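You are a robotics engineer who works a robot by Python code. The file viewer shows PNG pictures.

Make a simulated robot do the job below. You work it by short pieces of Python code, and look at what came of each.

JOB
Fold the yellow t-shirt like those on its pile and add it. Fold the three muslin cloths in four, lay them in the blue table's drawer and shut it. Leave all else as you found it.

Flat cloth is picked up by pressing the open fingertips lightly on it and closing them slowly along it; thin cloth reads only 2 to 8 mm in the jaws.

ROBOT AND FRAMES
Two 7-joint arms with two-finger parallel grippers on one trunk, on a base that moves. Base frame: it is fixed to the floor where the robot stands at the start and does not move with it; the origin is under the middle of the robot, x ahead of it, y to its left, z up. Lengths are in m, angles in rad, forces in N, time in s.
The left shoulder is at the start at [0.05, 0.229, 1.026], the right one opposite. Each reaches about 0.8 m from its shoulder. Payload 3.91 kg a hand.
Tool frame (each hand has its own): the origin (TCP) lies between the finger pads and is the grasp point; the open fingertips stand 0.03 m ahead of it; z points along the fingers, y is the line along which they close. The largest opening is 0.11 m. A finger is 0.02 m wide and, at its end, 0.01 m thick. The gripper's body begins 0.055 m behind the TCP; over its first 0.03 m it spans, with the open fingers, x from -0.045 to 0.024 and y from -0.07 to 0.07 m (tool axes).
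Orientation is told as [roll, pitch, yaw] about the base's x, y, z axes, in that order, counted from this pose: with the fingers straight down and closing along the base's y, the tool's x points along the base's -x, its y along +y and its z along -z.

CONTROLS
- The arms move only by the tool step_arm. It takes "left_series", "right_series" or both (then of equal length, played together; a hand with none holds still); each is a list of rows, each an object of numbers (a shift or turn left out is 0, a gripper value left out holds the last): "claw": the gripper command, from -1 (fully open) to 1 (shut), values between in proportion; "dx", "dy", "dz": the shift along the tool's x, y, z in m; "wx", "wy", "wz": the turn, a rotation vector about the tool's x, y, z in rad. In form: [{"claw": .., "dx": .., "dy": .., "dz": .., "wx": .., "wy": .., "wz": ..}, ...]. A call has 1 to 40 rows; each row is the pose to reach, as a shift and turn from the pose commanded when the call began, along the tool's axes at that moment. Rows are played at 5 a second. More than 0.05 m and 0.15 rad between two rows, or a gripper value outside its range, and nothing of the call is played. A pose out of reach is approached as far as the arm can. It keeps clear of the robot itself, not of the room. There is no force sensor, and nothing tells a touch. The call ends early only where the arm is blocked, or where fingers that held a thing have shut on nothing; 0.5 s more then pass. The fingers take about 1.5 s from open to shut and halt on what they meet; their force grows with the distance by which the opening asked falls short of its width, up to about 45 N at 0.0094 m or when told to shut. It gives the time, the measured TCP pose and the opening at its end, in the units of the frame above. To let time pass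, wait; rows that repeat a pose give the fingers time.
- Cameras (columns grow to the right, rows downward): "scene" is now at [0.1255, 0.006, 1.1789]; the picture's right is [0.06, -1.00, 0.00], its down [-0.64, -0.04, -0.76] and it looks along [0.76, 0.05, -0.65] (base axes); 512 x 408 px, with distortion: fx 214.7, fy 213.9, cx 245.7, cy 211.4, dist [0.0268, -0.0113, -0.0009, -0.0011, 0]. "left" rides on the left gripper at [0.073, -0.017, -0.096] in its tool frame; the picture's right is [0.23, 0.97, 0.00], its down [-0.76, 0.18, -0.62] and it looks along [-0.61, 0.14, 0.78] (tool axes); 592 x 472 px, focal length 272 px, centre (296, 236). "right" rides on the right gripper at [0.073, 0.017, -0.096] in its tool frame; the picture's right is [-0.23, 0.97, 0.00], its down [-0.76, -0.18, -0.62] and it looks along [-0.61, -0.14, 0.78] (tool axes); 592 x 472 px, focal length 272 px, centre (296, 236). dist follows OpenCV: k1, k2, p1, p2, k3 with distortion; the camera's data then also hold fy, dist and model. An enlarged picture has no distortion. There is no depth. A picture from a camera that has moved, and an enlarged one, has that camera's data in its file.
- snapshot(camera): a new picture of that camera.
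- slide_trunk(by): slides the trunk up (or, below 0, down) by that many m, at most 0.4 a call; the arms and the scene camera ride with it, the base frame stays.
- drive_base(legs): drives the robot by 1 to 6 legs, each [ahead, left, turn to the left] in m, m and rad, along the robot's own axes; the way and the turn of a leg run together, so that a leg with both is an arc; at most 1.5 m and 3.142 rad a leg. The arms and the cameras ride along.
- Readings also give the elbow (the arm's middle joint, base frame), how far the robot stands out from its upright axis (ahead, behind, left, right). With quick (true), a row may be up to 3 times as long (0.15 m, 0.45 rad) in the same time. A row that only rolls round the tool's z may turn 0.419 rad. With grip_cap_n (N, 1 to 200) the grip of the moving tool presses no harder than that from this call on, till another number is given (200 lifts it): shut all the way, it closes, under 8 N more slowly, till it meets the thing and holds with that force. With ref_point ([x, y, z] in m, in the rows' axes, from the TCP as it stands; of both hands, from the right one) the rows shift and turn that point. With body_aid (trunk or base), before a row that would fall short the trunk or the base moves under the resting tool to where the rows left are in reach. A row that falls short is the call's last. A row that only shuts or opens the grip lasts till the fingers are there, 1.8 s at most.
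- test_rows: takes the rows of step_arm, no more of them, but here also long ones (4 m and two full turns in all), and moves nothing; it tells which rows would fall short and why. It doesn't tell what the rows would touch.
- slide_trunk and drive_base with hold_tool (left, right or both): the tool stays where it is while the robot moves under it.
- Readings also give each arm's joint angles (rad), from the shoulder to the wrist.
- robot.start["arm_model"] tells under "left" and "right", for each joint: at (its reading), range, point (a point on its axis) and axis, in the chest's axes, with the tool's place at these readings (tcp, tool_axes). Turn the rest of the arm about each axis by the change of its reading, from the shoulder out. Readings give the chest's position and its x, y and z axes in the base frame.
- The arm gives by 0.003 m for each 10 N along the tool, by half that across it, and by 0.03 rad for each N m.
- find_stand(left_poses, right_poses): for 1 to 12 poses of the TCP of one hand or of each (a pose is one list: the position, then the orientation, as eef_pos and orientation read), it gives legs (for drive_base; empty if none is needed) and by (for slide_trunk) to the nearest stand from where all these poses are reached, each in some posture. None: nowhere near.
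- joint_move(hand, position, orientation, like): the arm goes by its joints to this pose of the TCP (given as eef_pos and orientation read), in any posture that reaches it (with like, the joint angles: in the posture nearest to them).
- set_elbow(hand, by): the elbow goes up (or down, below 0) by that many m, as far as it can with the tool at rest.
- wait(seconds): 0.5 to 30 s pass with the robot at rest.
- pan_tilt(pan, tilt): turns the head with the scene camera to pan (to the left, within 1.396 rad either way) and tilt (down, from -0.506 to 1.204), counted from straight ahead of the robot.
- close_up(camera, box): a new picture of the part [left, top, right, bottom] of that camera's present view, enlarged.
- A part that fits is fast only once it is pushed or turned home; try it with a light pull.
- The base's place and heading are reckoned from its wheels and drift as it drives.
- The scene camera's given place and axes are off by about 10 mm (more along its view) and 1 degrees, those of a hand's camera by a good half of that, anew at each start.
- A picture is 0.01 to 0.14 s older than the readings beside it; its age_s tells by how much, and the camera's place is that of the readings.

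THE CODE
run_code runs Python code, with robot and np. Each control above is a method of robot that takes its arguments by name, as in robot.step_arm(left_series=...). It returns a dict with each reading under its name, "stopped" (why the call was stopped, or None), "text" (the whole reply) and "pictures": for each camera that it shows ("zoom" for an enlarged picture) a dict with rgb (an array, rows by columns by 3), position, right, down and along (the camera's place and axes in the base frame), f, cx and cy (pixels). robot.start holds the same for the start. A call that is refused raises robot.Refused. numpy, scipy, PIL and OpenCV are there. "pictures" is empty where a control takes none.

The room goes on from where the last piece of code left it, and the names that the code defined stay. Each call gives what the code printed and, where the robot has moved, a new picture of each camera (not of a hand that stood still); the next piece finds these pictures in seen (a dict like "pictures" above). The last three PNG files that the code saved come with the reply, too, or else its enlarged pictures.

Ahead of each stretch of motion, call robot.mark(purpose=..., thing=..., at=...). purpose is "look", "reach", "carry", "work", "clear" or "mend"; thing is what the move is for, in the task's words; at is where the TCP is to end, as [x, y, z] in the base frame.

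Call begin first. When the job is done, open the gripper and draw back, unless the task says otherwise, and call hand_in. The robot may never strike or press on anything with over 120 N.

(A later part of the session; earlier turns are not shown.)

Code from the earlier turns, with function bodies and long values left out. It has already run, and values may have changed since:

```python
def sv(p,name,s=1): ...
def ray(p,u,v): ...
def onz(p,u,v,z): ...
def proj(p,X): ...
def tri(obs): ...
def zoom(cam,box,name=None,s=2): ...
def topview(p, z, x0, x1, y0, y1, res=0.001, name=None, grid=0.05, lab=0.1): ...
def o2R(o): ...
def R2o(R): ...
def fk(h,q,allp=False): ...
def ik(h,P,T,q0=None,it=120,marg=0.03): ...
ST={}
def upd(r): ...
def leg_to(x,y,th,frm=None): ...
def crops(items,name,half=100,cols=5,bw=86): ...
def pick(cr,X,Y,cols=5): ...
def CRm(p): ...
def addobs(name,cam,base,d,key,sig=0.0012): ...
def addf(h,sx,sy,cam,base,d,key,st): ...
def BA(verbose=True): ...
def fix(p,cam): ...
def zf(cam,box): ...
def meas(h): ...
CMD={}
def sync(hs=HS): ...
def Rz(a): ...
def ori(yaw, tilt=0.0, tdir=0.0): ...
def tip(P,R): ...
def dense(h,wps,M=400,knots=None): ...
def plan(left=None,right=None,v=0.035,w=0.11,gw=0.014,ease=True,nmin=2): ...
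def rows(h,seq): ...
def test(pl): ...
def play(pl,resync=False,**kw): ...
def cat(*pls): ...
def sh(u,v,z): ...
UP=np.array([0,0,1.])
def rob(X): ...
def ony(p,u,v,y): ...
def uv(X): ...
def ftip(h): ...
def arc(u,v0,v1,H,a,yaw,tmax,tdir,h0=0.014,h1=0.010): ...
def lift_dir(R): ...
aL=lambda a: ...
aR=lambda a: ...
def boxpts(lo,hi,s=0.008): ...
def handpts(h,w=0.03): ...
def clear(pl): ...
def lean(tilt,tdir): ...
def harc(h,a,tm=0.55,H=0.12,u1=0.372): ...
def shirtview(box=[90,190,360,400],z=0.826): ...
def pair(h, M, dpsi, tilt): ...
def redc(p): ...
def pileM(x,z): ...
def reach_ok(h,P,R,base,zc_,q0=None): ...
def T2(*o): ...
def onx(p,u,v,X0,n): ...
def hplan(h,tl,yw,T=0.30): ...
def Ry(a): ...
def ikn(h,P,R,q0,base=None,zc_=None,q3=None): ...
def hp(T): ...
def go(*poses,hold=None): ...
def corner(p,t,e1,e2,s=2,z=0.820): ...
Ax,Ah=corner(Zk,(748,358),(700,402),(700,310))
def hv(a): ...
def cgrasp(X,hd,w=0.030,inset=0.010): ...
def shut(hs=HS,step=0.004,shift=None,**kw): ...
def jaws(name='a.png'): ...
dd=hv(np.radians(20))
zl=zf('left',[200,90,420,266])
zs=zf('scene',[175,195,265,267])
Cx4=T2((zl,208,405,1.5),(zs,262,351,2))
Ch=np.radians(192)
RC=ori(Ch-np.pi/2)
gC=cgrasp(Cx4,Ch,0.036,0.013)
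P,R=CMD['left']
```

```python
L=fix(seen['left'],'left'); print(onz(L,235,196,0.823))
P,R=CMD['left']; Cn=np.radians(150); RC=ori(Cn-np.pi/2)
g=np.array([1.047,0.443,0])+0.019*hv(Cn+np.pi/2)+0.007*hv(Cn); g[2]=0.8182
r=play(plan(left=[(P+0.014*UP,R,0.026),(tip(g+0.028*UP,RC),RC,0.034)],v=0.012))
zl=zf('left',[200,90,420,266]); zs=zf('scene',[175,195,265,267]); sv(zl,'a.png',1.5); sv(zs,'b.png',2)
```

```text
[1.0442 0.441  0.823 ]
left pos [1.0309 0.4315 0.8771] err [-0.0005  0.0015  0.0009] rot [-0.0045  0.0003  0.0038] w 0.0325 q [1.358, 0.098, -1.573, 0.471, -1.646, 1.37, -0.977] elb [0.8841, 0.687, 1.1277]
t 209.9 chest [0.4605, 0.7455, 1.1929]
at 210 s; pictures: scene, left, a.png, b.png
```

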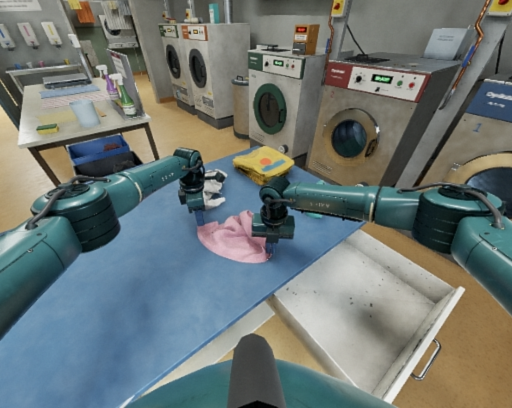

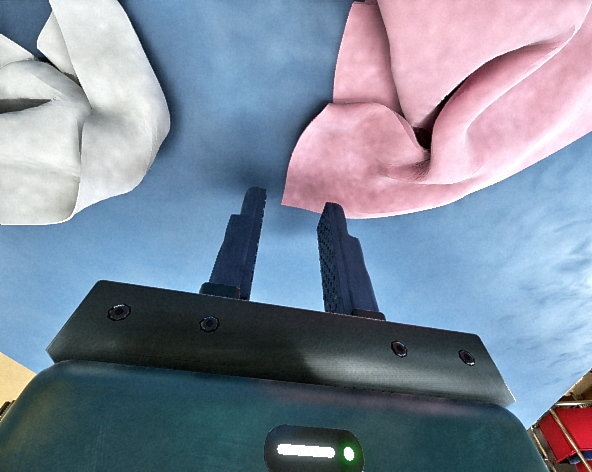

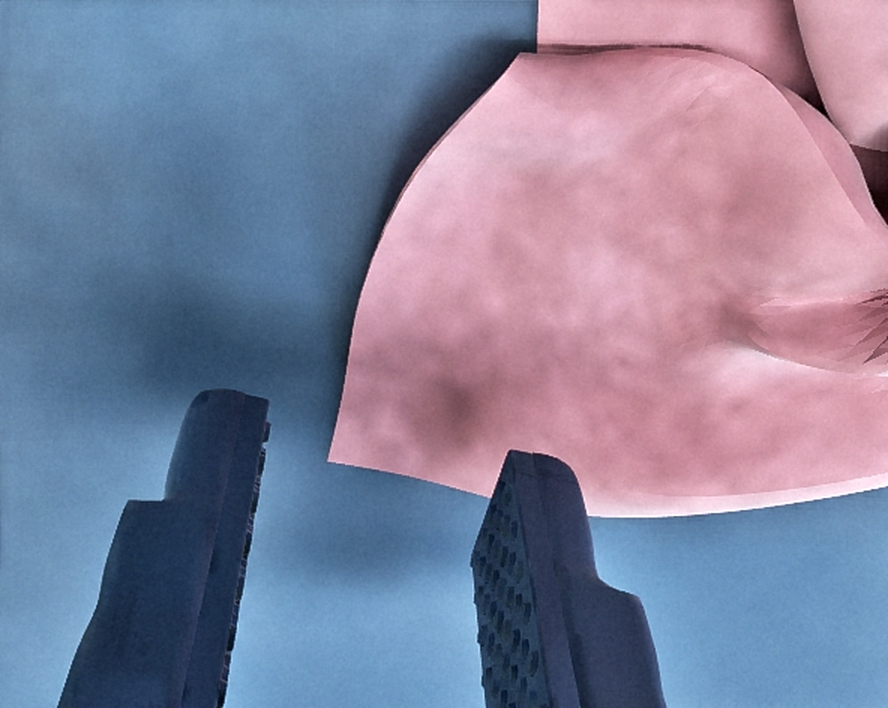

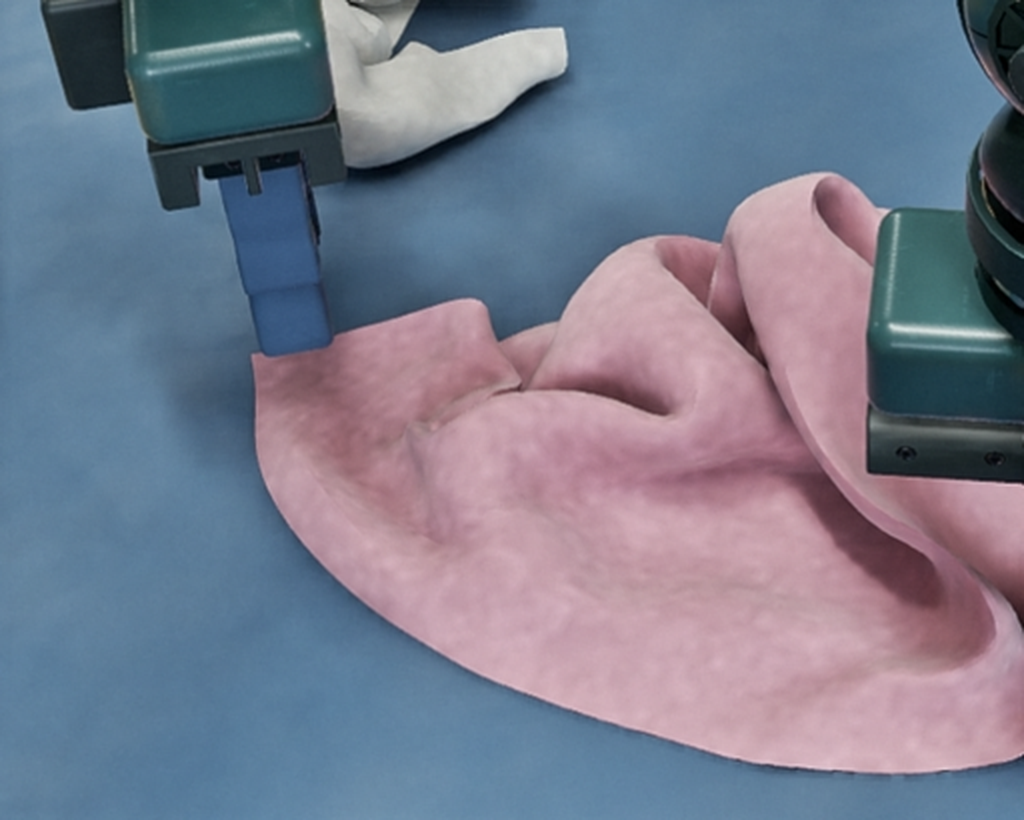

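```python
Cx5=T2((zl,328,461,1.5),(zs,252,354,2)); e=onz(zl,352/1.5,325/1.5,0.822)-Cx5; ed=np.arctan2(e[1],e[0]); print(np.degrees(ed))
Cn=ed-np.pi/2+2*np.pi; RC=ori(Cn-np.pi/2,0.025,Cn)
g=Cx5+0.017*hv(ed)+0.010*hv(Cn); g[2]=0.8182
r=play(plan(left=[(tip(g+0.012*UP,RC),RC,0.030),(tip(g,RC),RC,0.030)],v=0.010))
P,R=CMD['left']
r=play({'left':[(P,R,w) for w in (0.024,0.018,0.012)]})
sv(zoom('left',[200,110,420,286]),'b.png',1.5)
```

```text
[1.0438 0.4439 0.8185] [0.0004 0.0004]
-116.79269552608258
left pos [1.0273 0.4344 0.8498] err [-0.0005  0.0015  0.0016] rot [ 0.0018 -0.0054 -0.0002] w 0.0295 q [1.312, 0.021, -1.569, 0.312, -1.639, 1.344, -1.007] elb [0.865, 0.671, 1.114]
t 211.3 chest [0.4604, 0.7456, 1.193]
left pos [1.0275 0.4348 0.8499] err [-0.0003  0.0019  0.0017] rot [-0.     -0.0045 -0.0002] w 0.012 q [1.312, 0.023, -1.569, 0.314, -1.637, 1.344, -1.009] elb [0.865, 0.6719, 1.1139]
t 212.7 chest [0.4604, 0.7456, 1.1929]
at 213 s; pictures: scene, left, b.png
```

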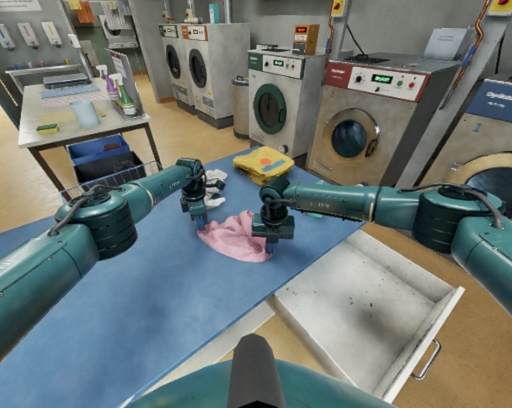

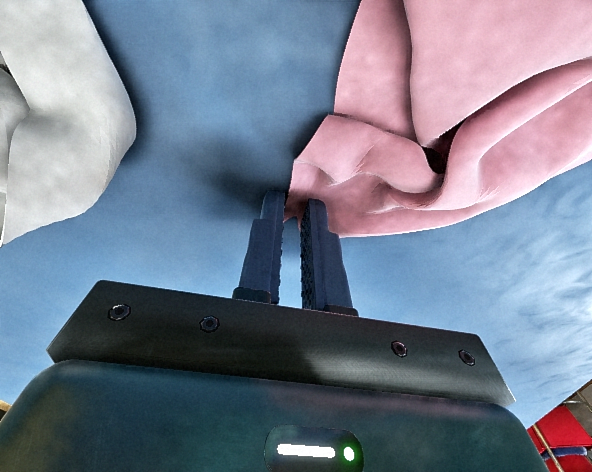

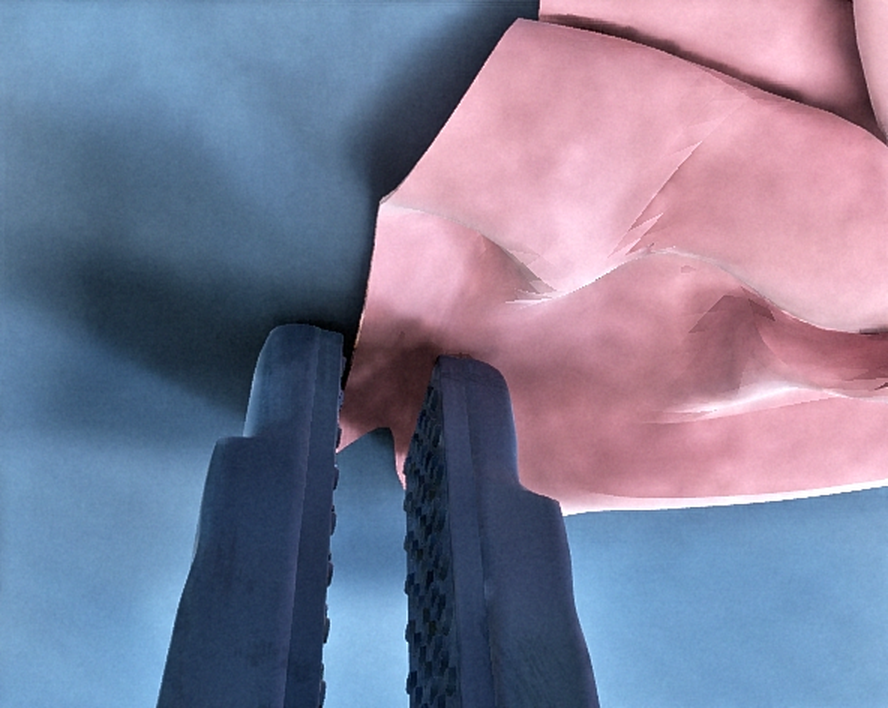

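```python
r=play({'left':[(P,R,w) for w in (0.006,0.0)]}); jaws()
```

```text
left pos [1.028  0.4346 0.8499] err [0.0002 0.0017 0.0017] rot [-0.     -0.0045 -0.0002] w 0.0015 q [1.312, 0.017, -1.567, 0.302, -1.637, 1.344, -1.014] elb [0.8639, 0.6701, 1.114]
t 213.7 chest [0.4604, 0.7457, 1.1929]
at 214 s; pictures: scene, left, a.png
```

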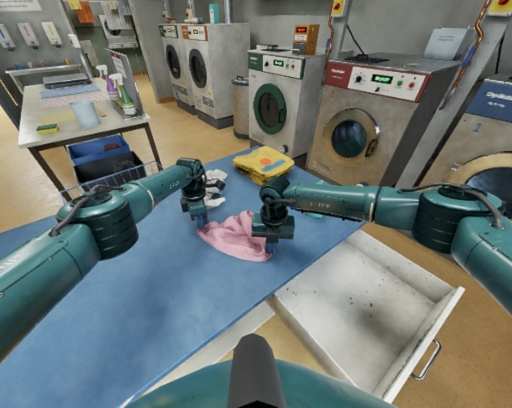

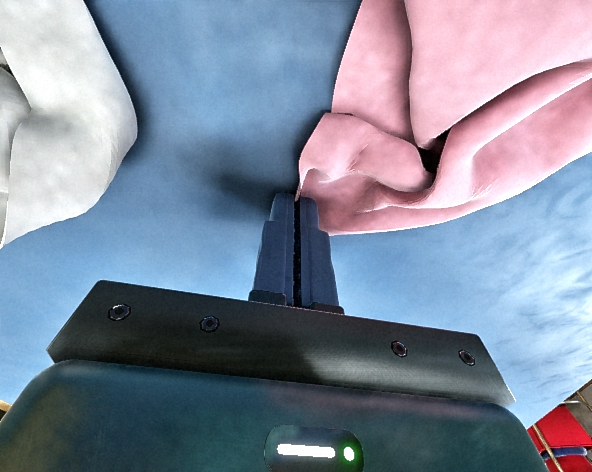

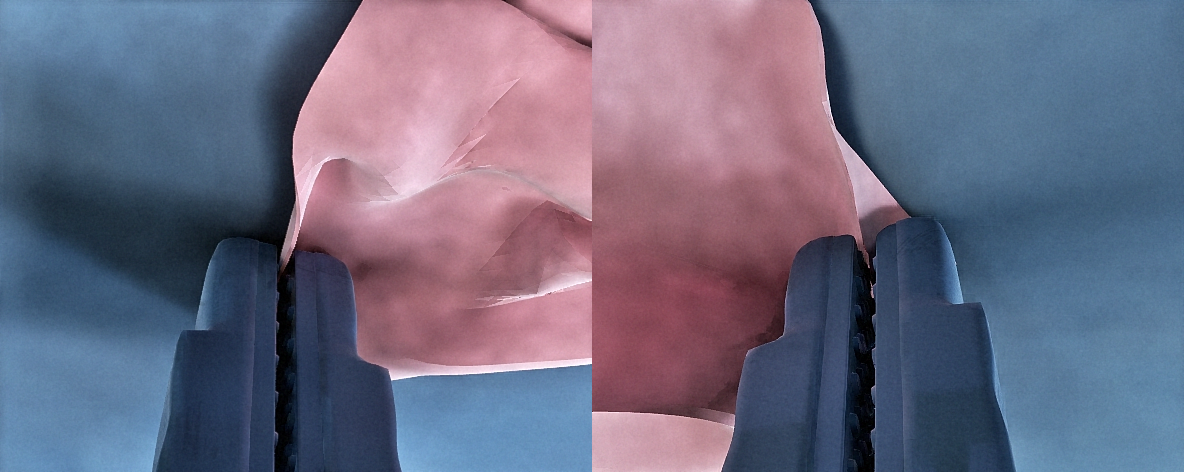

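```python
def W_(a,l,z):
    x,y,t=ST['robot x, y, heading']; return np.array([x,y,0])+Rz(t)@np.array([a,l,0])+z*UP
def hd(): return ST['robot x, y, heading'][2]
print(rob(ftip('left')),rob(ftip('right')),np.degrees(Cn-np.pi/2-hd()),np.degrees(Ah+np.pi/2-hd()))
def hang(a,z,d,lat=0.0,tl=0.0,tr=0.0,yl=np.pi,yr=np.pi/2):
    Rl=ori(hd()+yl,tl,hd()); Rr=ori(hd()+yr,tr,hd())
    return (tip(W_(a,lat+d/2,z),Rl),Rl),(tip(W_(a,lat-d/2,z),Rr),Rr)
l1=(CMD['left'][0]+0.04*UP,CMD['left'][1]); r1=(CMD['right'][0]+0.04*UP,CMD['right'][1])
l2,r2=hang(0.54,0.98,0.262,0.02,yl=2.5,yr=2.3); l2=(l2[0]+0.02*hv(hd()),l2[1])
l3,r3=hang(0.50,1.11,0.275,0.02)
pl=plan(left=[l1,l2,l3],right=[r1,r2,r3],v=0.025)
r=test(pl); c=clear(pl)
robot.mark(purpose='work',thing='pink muslin cloth: lift and spread it',at=list(map(float,l3[0]+0.085*UP)))
if 'every row is in reach' in r['text']:
    r=play(pl); upd(robot.slide_trunk(by=0.085)); sync(); print(ST['trunk travel left (down, up)'],ftip('left'))
    Z=zf('scene',[130,80,380,280]); sv(Z,'a.png',2)
```

```text
[0.6287 0.1444 0.8182] [ 0.5206 -0.0705  0.8166] 105.03322351846751 173.33292521062876
17 rows: every row is in reach
hand-hand min 0.104 (end 0.162), lowest body z 0.910
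left pos [0.9402 0.5298 1.1405] err [0.0002 0.001  0.0005] rot [ 0.0022 -0.002   0.0004] w 0.0015 q [1.813, 0.583, -1.494, 1.489, -1.384, 1.796, 0.937] elb [0.9491, 0.822, 1.2601]
right pos [0.756  0.3246 1.1406] err [-0.0006  0.0007  0.0006] rot [ 0.0002 -0.0028  0.0022] w 0.002 q [1.815, 0.469, -1.496, 1.443, -1.374, 1.778, 2.567] elb [0.4679, 0.2662, 1.2639]
t 217.6 chest [0.4608, 0.7454, 1.1939]
[-0.498, 0.005] [0.9405 0.5297 1.1943]
at 220 s; pictures: scene, right, left, a.png
```

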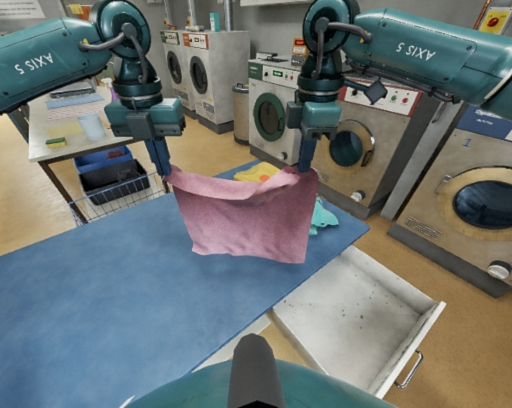

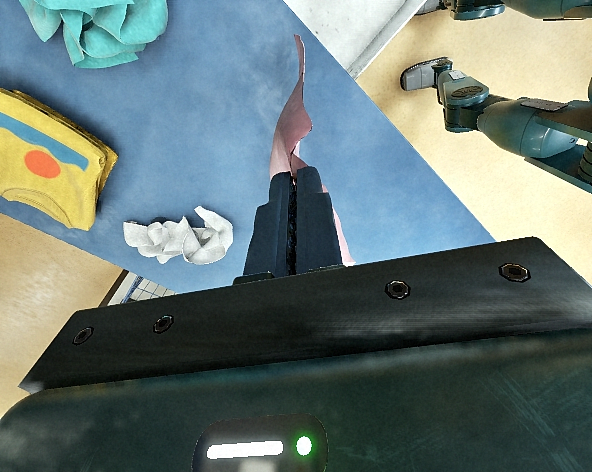

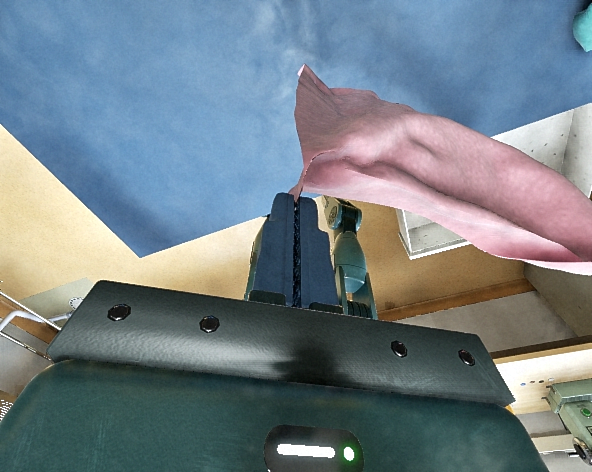

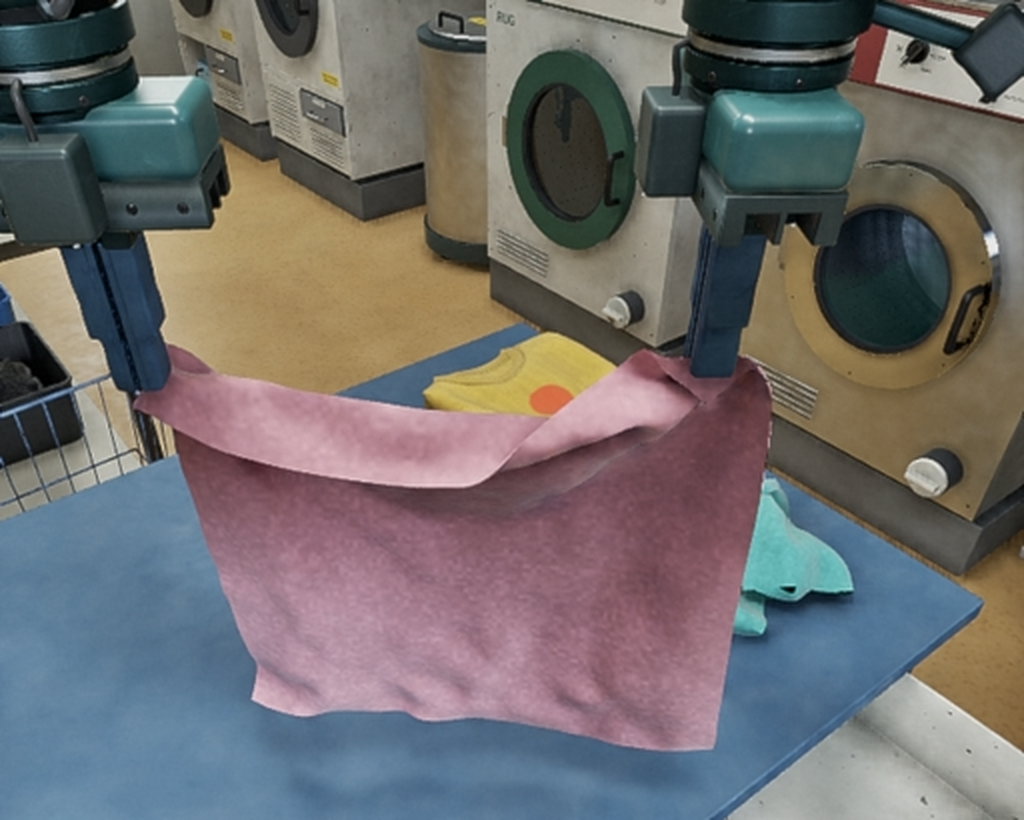

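```python
R_=fix(seen['right'],'right'); L=fix(seen['left'],'left')
bl=T2((Z,252,698,2),(L,304,65,1)); br=T2((Z,715,750,2),(R_,297,35,1))
print(rob(bl),rob(br),np.linalg.norm(bl-br)); print(rob(ftip('left')),rob(ftip('right')))
n=hv(hd())
for q in [(135,405),(765,372),(470,487),(500,415)]: print(q,rob(onx(Z,q[0]/2,q[1]/2,ftip('left'),n)))
```

```text
[0.9672 0.509  0.9015] [0.0045 0.0045]
[0.7121 0.2926 0.8862] [0.0006 0.0006]
[0.5334 0.161  0.9015] [ 0.4876 -0.1705  0.8862] 0.3349365459501041
[0.4997 0.1585 1.1943] [ 0.4996 -0.1177  1.194 ]
(135, 405) [0.4997 0.1681 1.1795]
(765, 372) [ 0.4997 -0.1478  1.1904]
(470, 487) [0.4997 0.0001 1.1218]
(500, 415) [ 0.4997 -0.0161  1.1685]
at 220 s; pictures: none, as the robot has not moved
```

```python
robot.mark(purpose='work',thing='pink muslin cloth: lay its lower half on the table',at=[1.03,0.86,1.03])
r=go((0.375,0.785,-0.088))
s=fix(robot.snapshot(camera='scene')['pictures']['scene'],'scene'); sv(s,'a.png',2)
```

```text
None [0.3768, 0.7832, -0.092] t 222.2
at 222 s; pictures: scene, right, left, a.png
```

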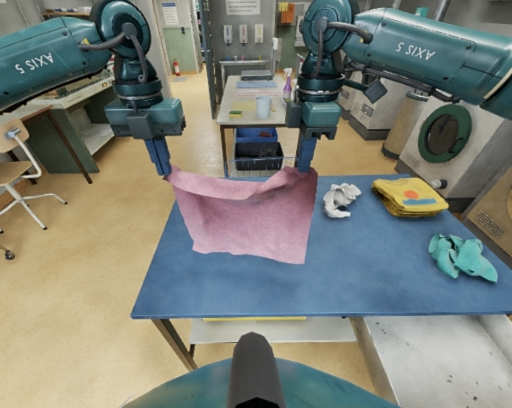

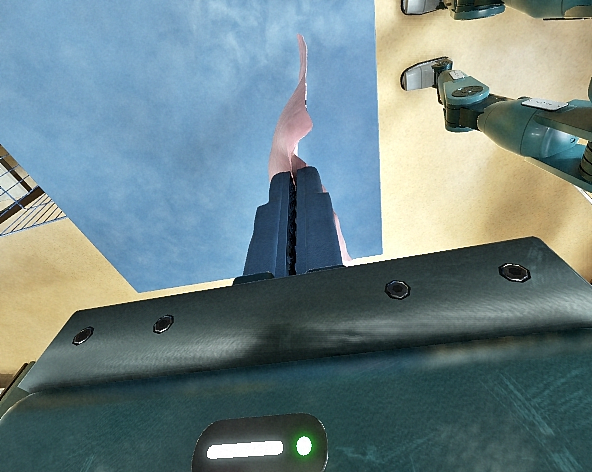

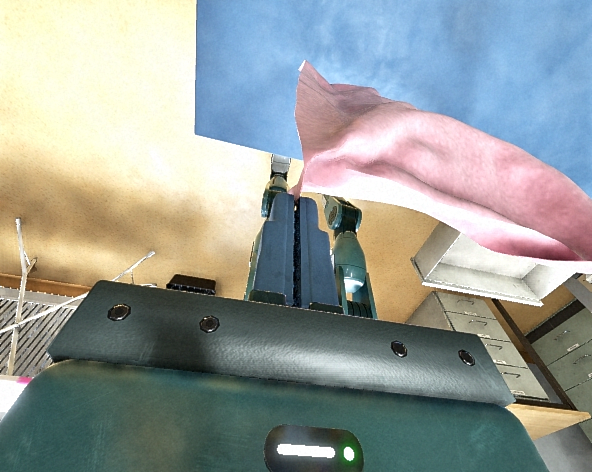

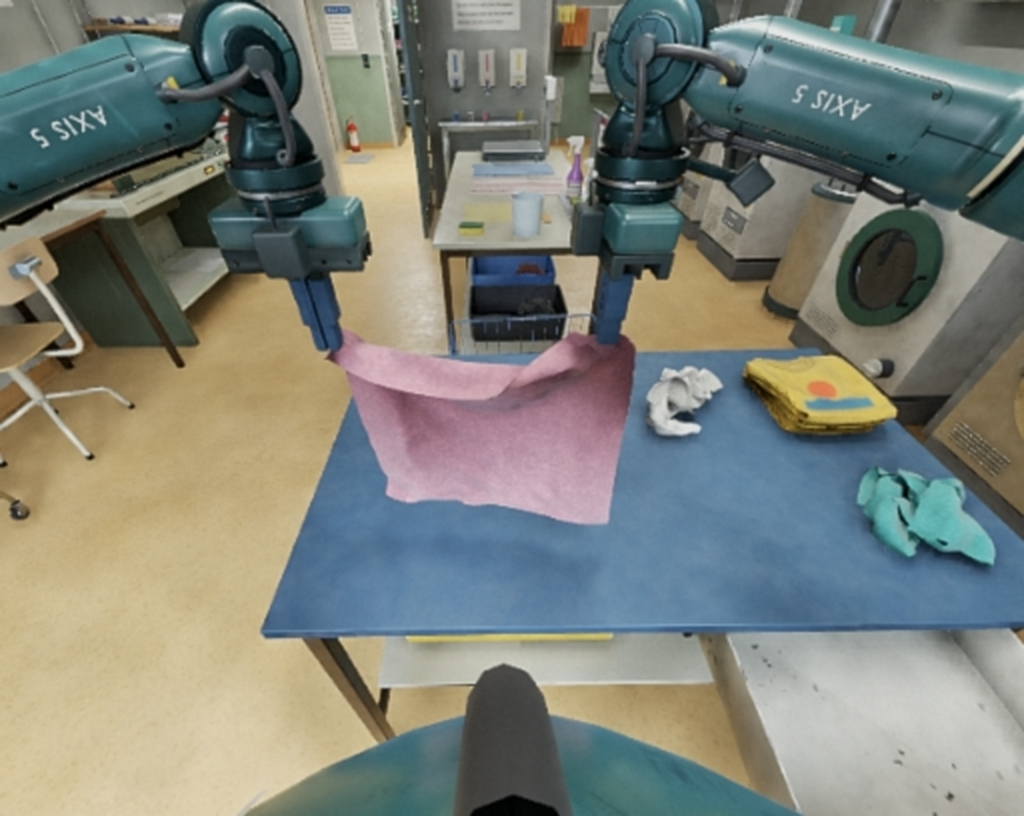

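```python
print([rob(onz(s,u/2,v/2,0.818)) for u,v in [(263,630),(700,627)]])
WP=[hang(0.35,1.17,0.288,0.005),hang(0.31,1.12,0.289,0.005),hang(0.315,1.05,0.289,0.005),hang(0.43,1.015,0.289,0.005),hang(0.645,1.0,0.289,0.005,tl=0.05,tr=0.05)]
pl=plan(left=[w[0] for w in WP],right=[w[1] for w in WP],v=0.026)
r=test(pl)
def wview(name='a.png',z=0.820,box=[120,150,390,365],a0=0.33,a1=0.75,l0=-0.27,l1=0.27,res=0.0005):
    Z=zf('scene',box); sv(Z,'b.png',2)
    x,y,t=ST['robot x, y, heading']; q=dict(Z); q['position']=rob(Z['position'])
    for k in('right','down','along'): q[k]=Rz(-t)@Z[k]
    topview(q,z,a0,a1,l0,l1,res,name,grid=0.025,lab=0.05); return Z
if 'every row is in reach' in r['text']:
    r=play(pl); Z=wview()
```

```text
[array([0.3796, 0.323 , 0.818 ]), array([ 0.37  , -0.2751,  0.818 ])]
26 rows: every row is in reach
left pos [1.0317 0.873  1.0298] err [ 0.0004  0.0001 -0.0002] rot [-0.0016  0.0042 -0.0027] w 0.0015 q [1.482, 0.15, -1.607, 0.585, -1.595, 1.429, 0.438] elb [0.7549, 1.007, 1.25]
right pos [1.0046 0.5855 1.0295] err [-0.0002  0.0003 -0.0005] rot [0.0035 0.0057 0.0012] w 0.0018 q [1.616, 0.098, -2.11, 0.574, -1.101, 1.288, 1.977] elb [0.7112, 0.5119, 1.282]
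t 230.2 chest [0.375, 0.7861, 1.2777]
at 230 s; pictures: scene, right, left, b.png, a.png
```

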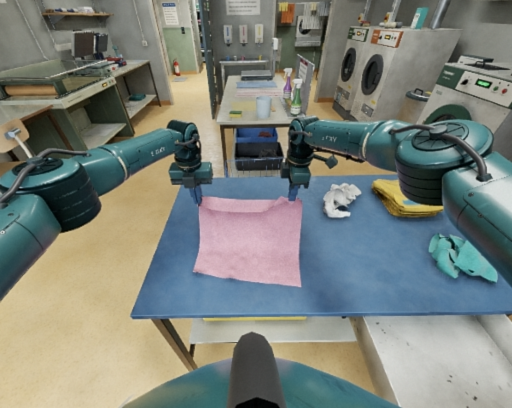

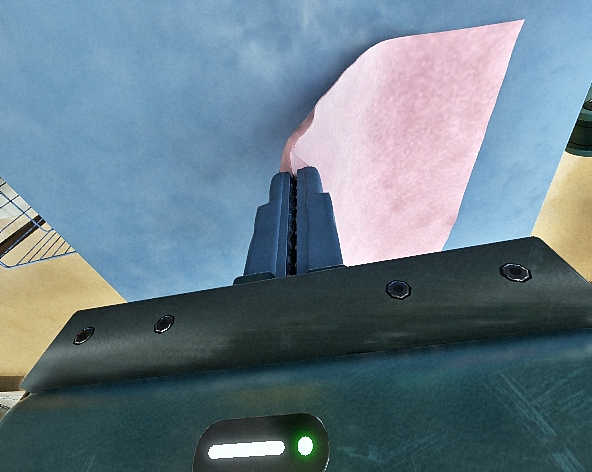

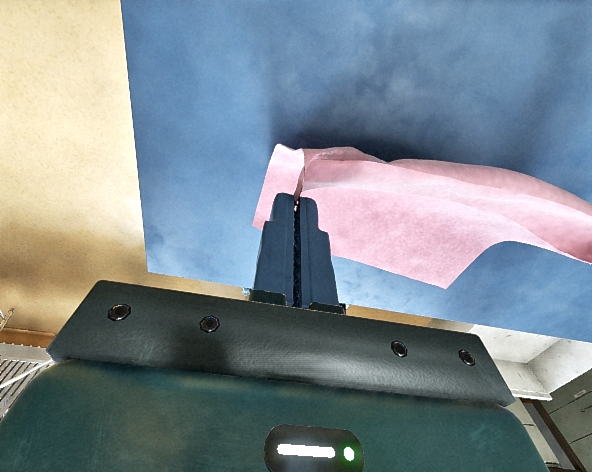

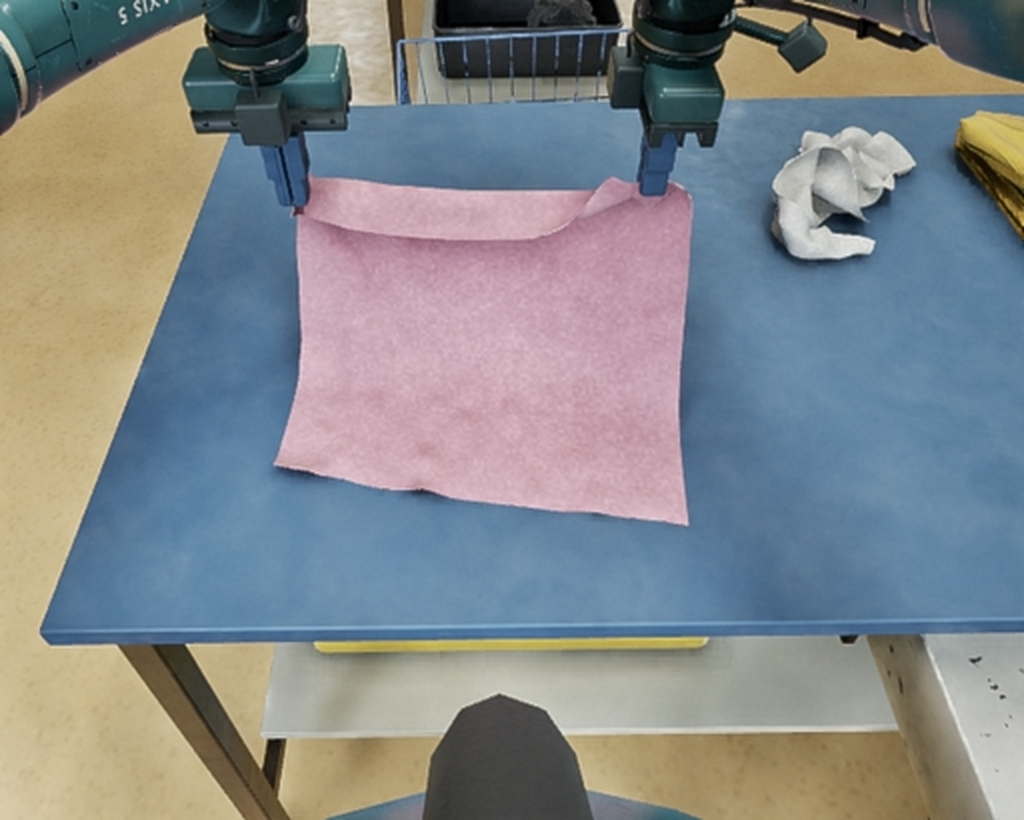

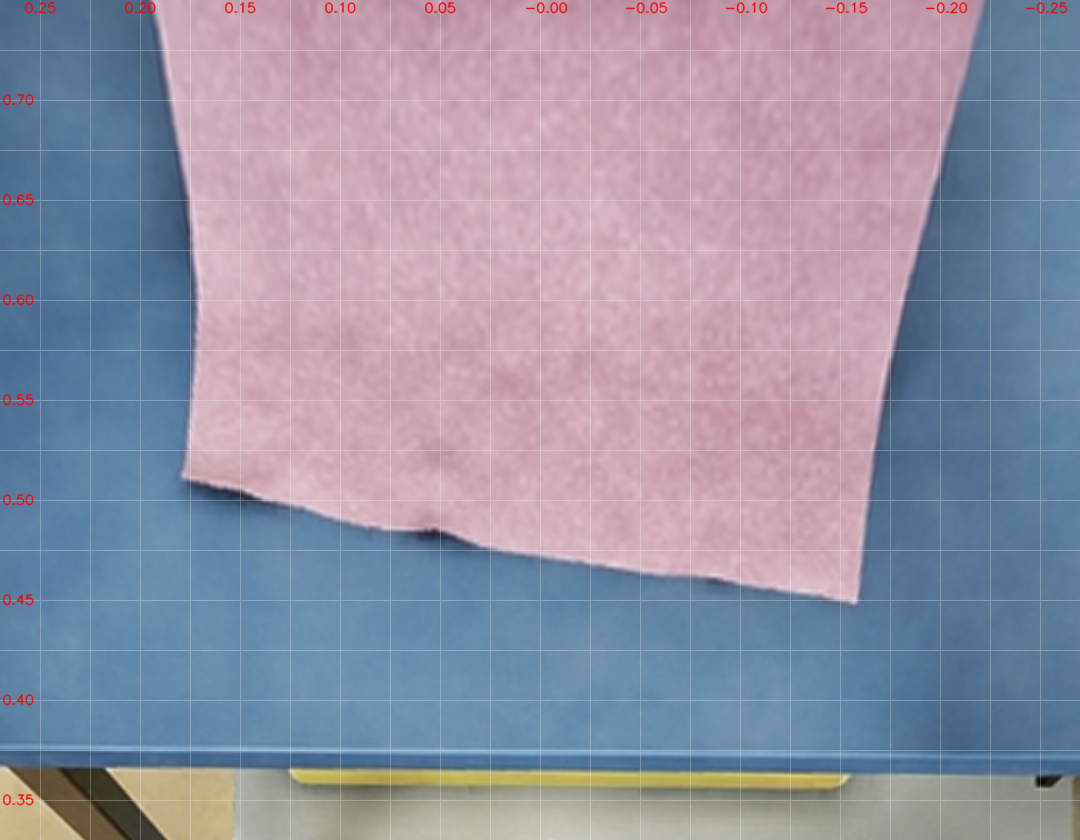

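```python
cL=np.array([0.509,0.178,0]); cR=np.array([0.449,-0.159,0]); e=(cL-cR)/np.linalg.norm(cL-cR); n=np.array([e[1],-e[0],0]); rot=np.arctan2(n[1],n[0]); print(rot)
tL=cL+0.018*n-0.026*e; tR=cR+0.029*n+0.029*e
def fpose(k,back,z):
    out=[]
    for t,yw in((tL,np.pi),(tR,np.pi/2)):
        p=t+back*n; R=ori(hd()+yw+rot*k); out.append((tip(W_(p[0],p[1],z),R),R))
    return out
WP=[fpose(0.6,0.118,0.945),fpose(1,0.075,0.885),fpose(1,0.02,0.842),fpose(1,0.0,0.828)]
pl=plan(left=[w[0] for w in WP],right=[w[1] for w in WP],v=0.018); r=test(pl)
robot.mark(purpose='work',thing='pink muslin cloth: first fold',at=list(map(float,WP[-1][0][0])))
if 'every row is in reach' in r['text']:
    r=play(pl); Z=wview()
```

```text
-0.17619529818585106
15 rows: every row is in reach
left pos [0.9102 0.883  0.8578] err [-0.0001 -0.0008 -0.0002] rot [0.0013 0.0048 0.0046] w 0.0015 q [1.211, 0.4, -1.74, 1.147, -1.761, 1.164, 0.644] elb [0.727, 1.0861, 1.1709]
right pos [0.8446 0.6037 0.858 ] err [-0.0001 -0.0002  0.    ] rot [ 0.0014 -0.0025  0.0034] w 0.0018 q [1.464, 0.372, -2.201, 1.361, -1.531, 0.894, 2.752] elb [0.6851, 0.4289, 1.2349]
t 234.3 chest [0.3751, 0.786, 1.2776]
at 234 s; pictures: scene, right, left, b.png, a.png
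```

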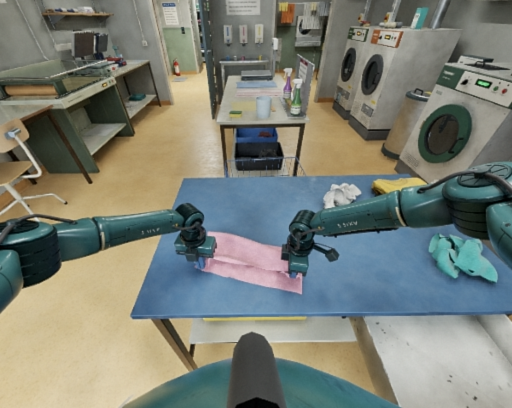

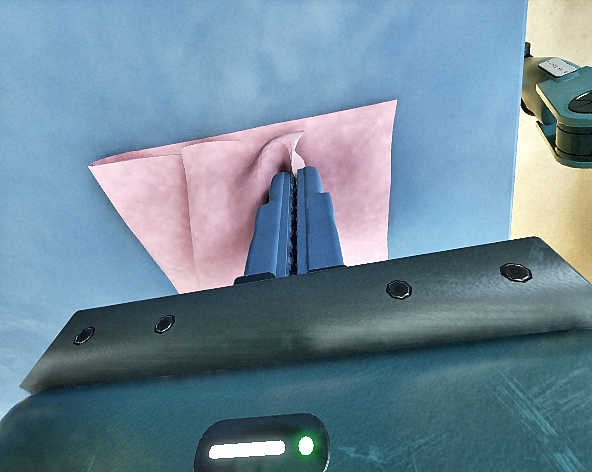

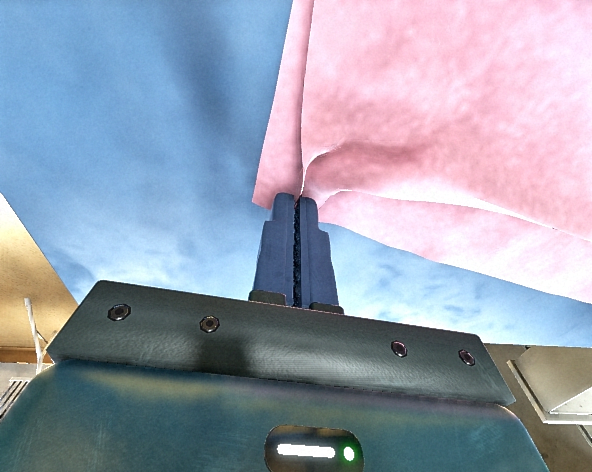

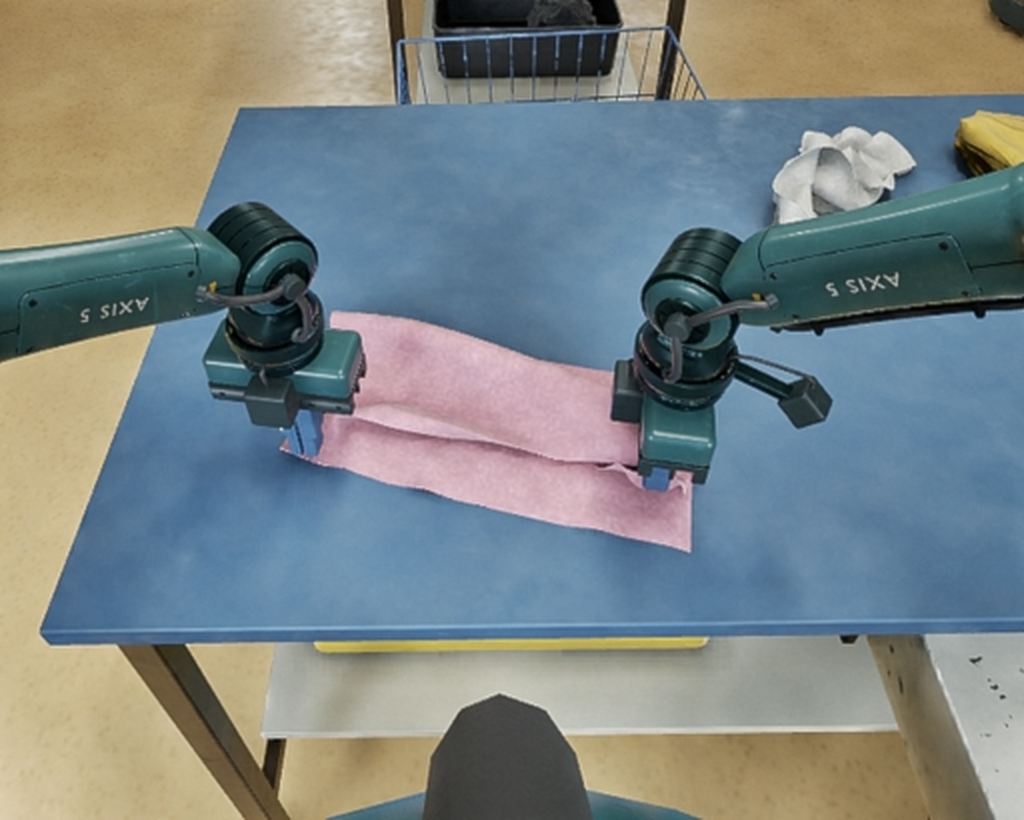

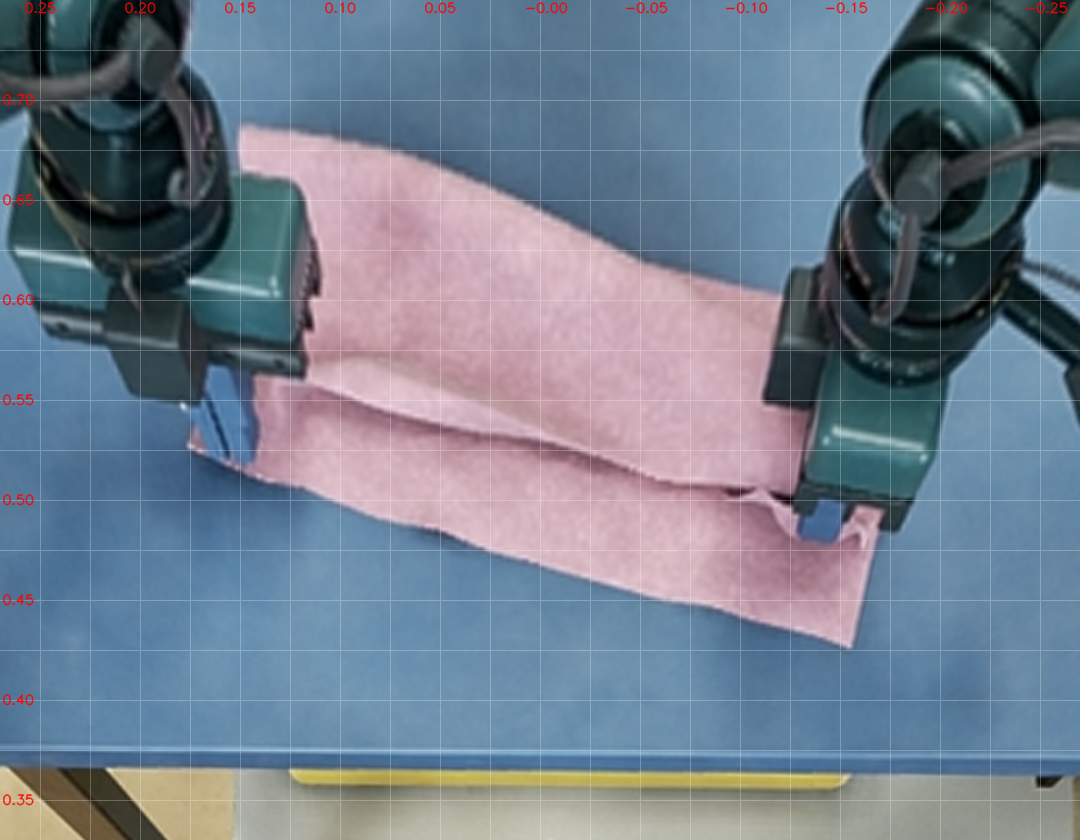

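```python
def setfold(cL_,cR_,aL,bL,aR,bR):
    global cL,cR,e,n,rot,tL,tR
    cL=np.array([*cL_,0]); cR=np.array([*cR_,0]); e=(cL-cR)/np.linalg.norm(cL-cR); n=np.array([e[1],-e[0],0]); rot=np.arctan2(n[1],n[0])
    tL=cL+aL*n-bL*e; tR=cR+aR*n+bR*e; print(rot,np.linalg.norm(cL-cR),np.linalg.norm(tL-tR))
setfold((0.526,0.177),(0.426,-0.156),0.018,0.024,0.028,0.027)
WP=[fpose(1,0.012,0.868)]
pl=plan(left=[w[0] for w in WP],right=[w[1] for w in WP],v=0.012); r=test(pl)
if 'every row is in reach' in r['text']:
    r=play(pl); Z=wview(); sv(zoom('scene',[180,215,320,327]),'b.png',2)
```

```text
-0.29173227656456235 0.3476909547284772 0.2968594324216351
6 rows: every row is in reach
left pos [0.9358 0.8771 0.8982] err [ 0.0002 -0.0005  0.0002] rot [0.0007 0.0019 0.0011] w 0.0015 q [1.279, 0.372, -1.707, 1.093, -1.709, 1.236, 0.473] elb [0.7362, 1.0769, 1.1898]
right pos [0.8343 0.5989 0.8977] err [ 0.0005  0.0001 -0.0003] rot [ 0.0019 -0.0008 -0.0041] w 0.002 q [1.562, 0.44, -2.196, 1.504, -1.531, 0.941, 2.92] elb [0.679, 0.41, 1.2629]
t 236.0 chest [0.3751, 0.7861, 1.2776]
at 236 s; pictures: scene, right, left, a.png, b.png
```

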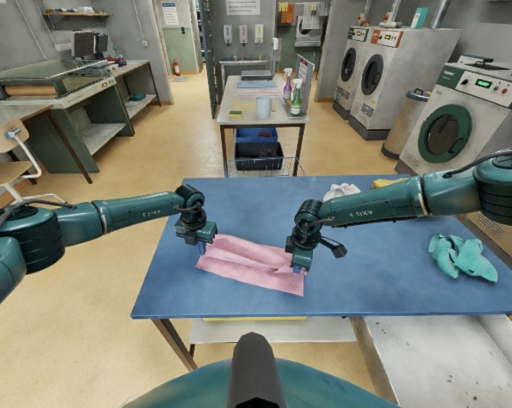

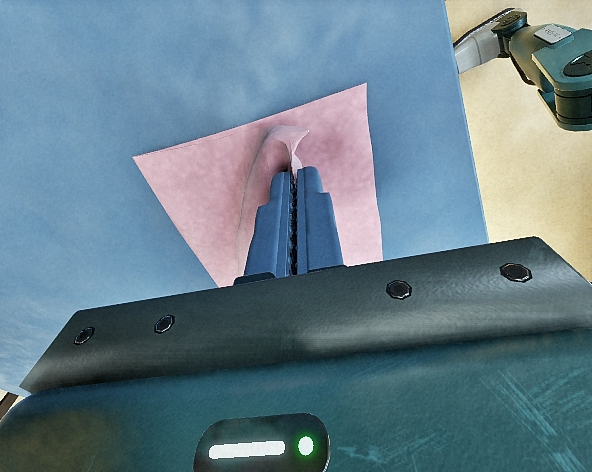

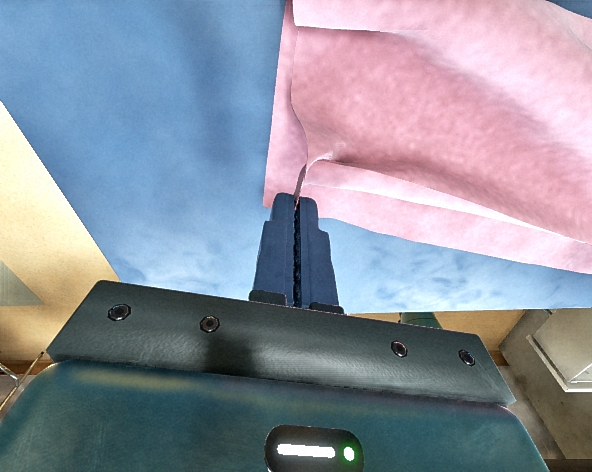

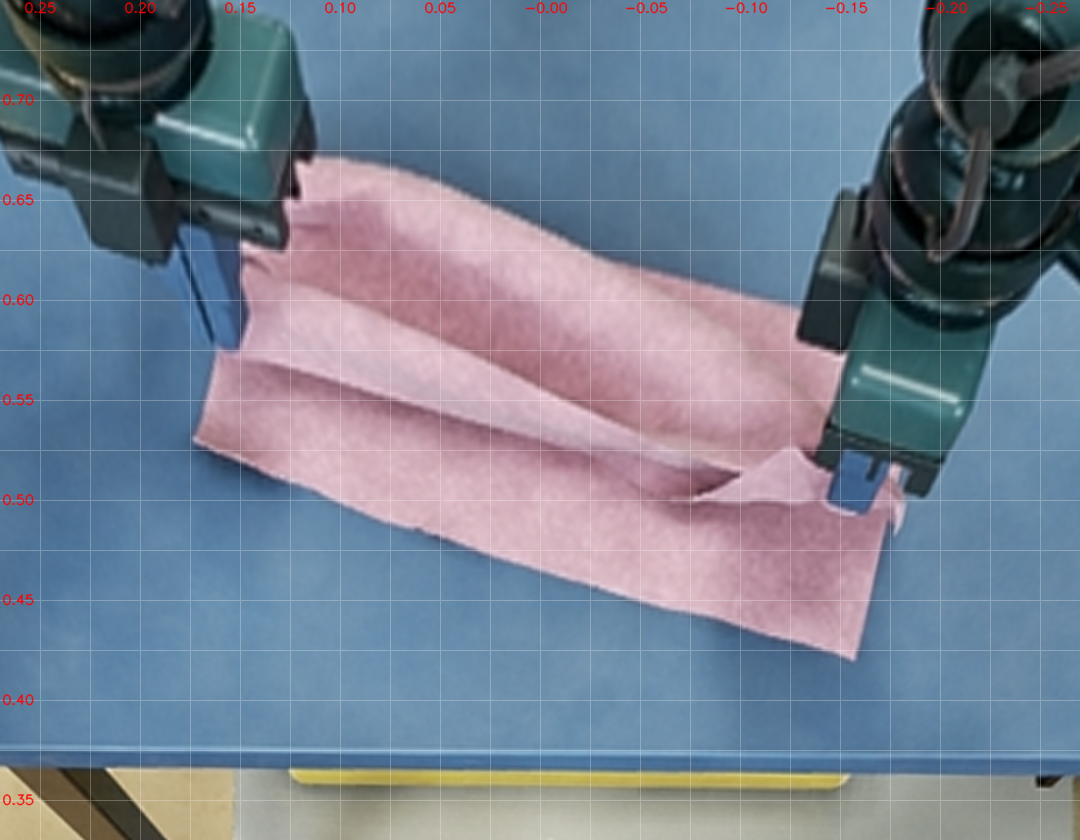

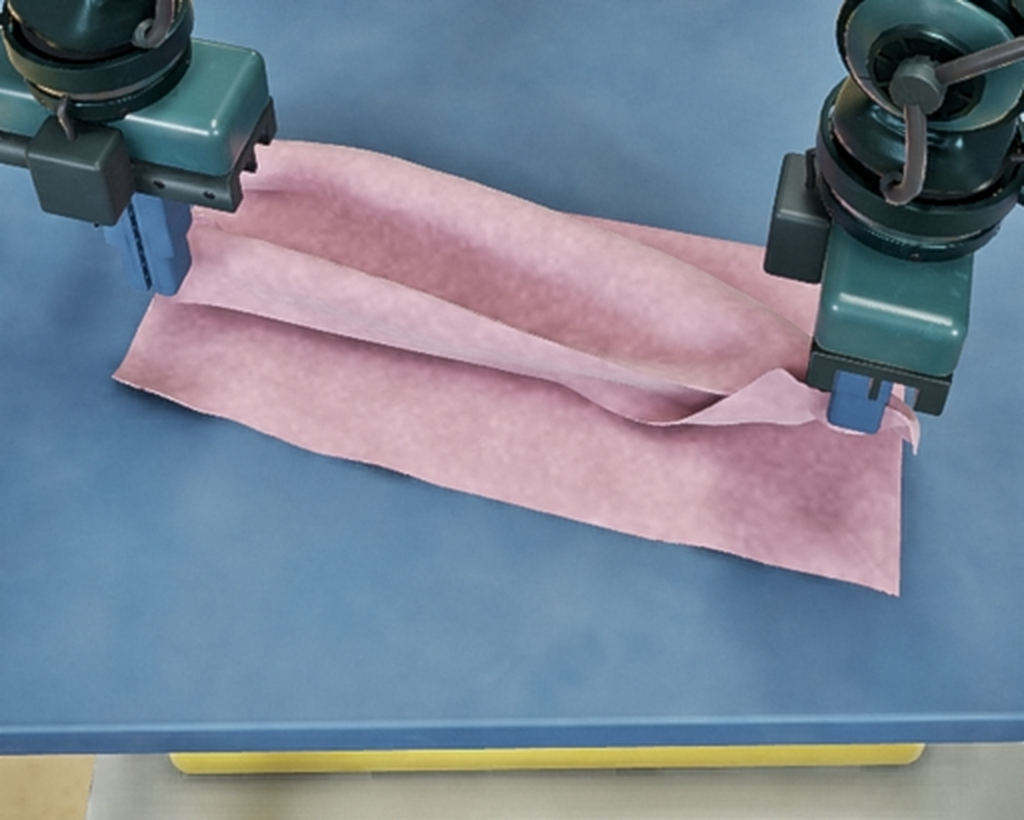

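```python
setfold((0.528,0.174),(0.420,-0.158),0.018,0.024,0.028,0.027)
rot=-0.29
WP=[fpose(1,-0.016,0.860),fpose(1,-0.014,0.845),fpose(1,-0.003,0.829)]
pl=plan(left=[w[0] for w in WP],right=[w[1] for w in WP],v=0.010); r=test(pl)
if 'every row is in reach' in r['text']:
    r=play(pl); Z=wview(); sv(zoom('scene',[180,215,320,327]),'b.png',2)
```

```text
-0.31450430441674515 0.3491246195844687 0.2982922875341972
9 rows: every row is in reach
left pos [0.923  0.8794 0.8589] err [ 0.0003 -0.0006 -0.0001] rot [ 0.0007  0.0019 -0.0006] w 0.0015 q [1.222, 0.36, -1.751, 1.068, -1.726, 1.155, 0.482] elb [0.731, 1.074, 1.1731]
right pos [0.8141 0.6027 0.8584] err [ 0.0001  0.0005 -0.0006] rot [ 0.0028 -0.0011  0.0032] w 0.002 q [1.244, 0.531, -1.852, 1.504, -1.85, 1.117, 2.936] elb [0.6499, 0.3901, 1.184]
t 238.2 chest [0.375, 0.786, 1.2783]
at 238 s; pictures: scene, right, left, a.png, b.png
```

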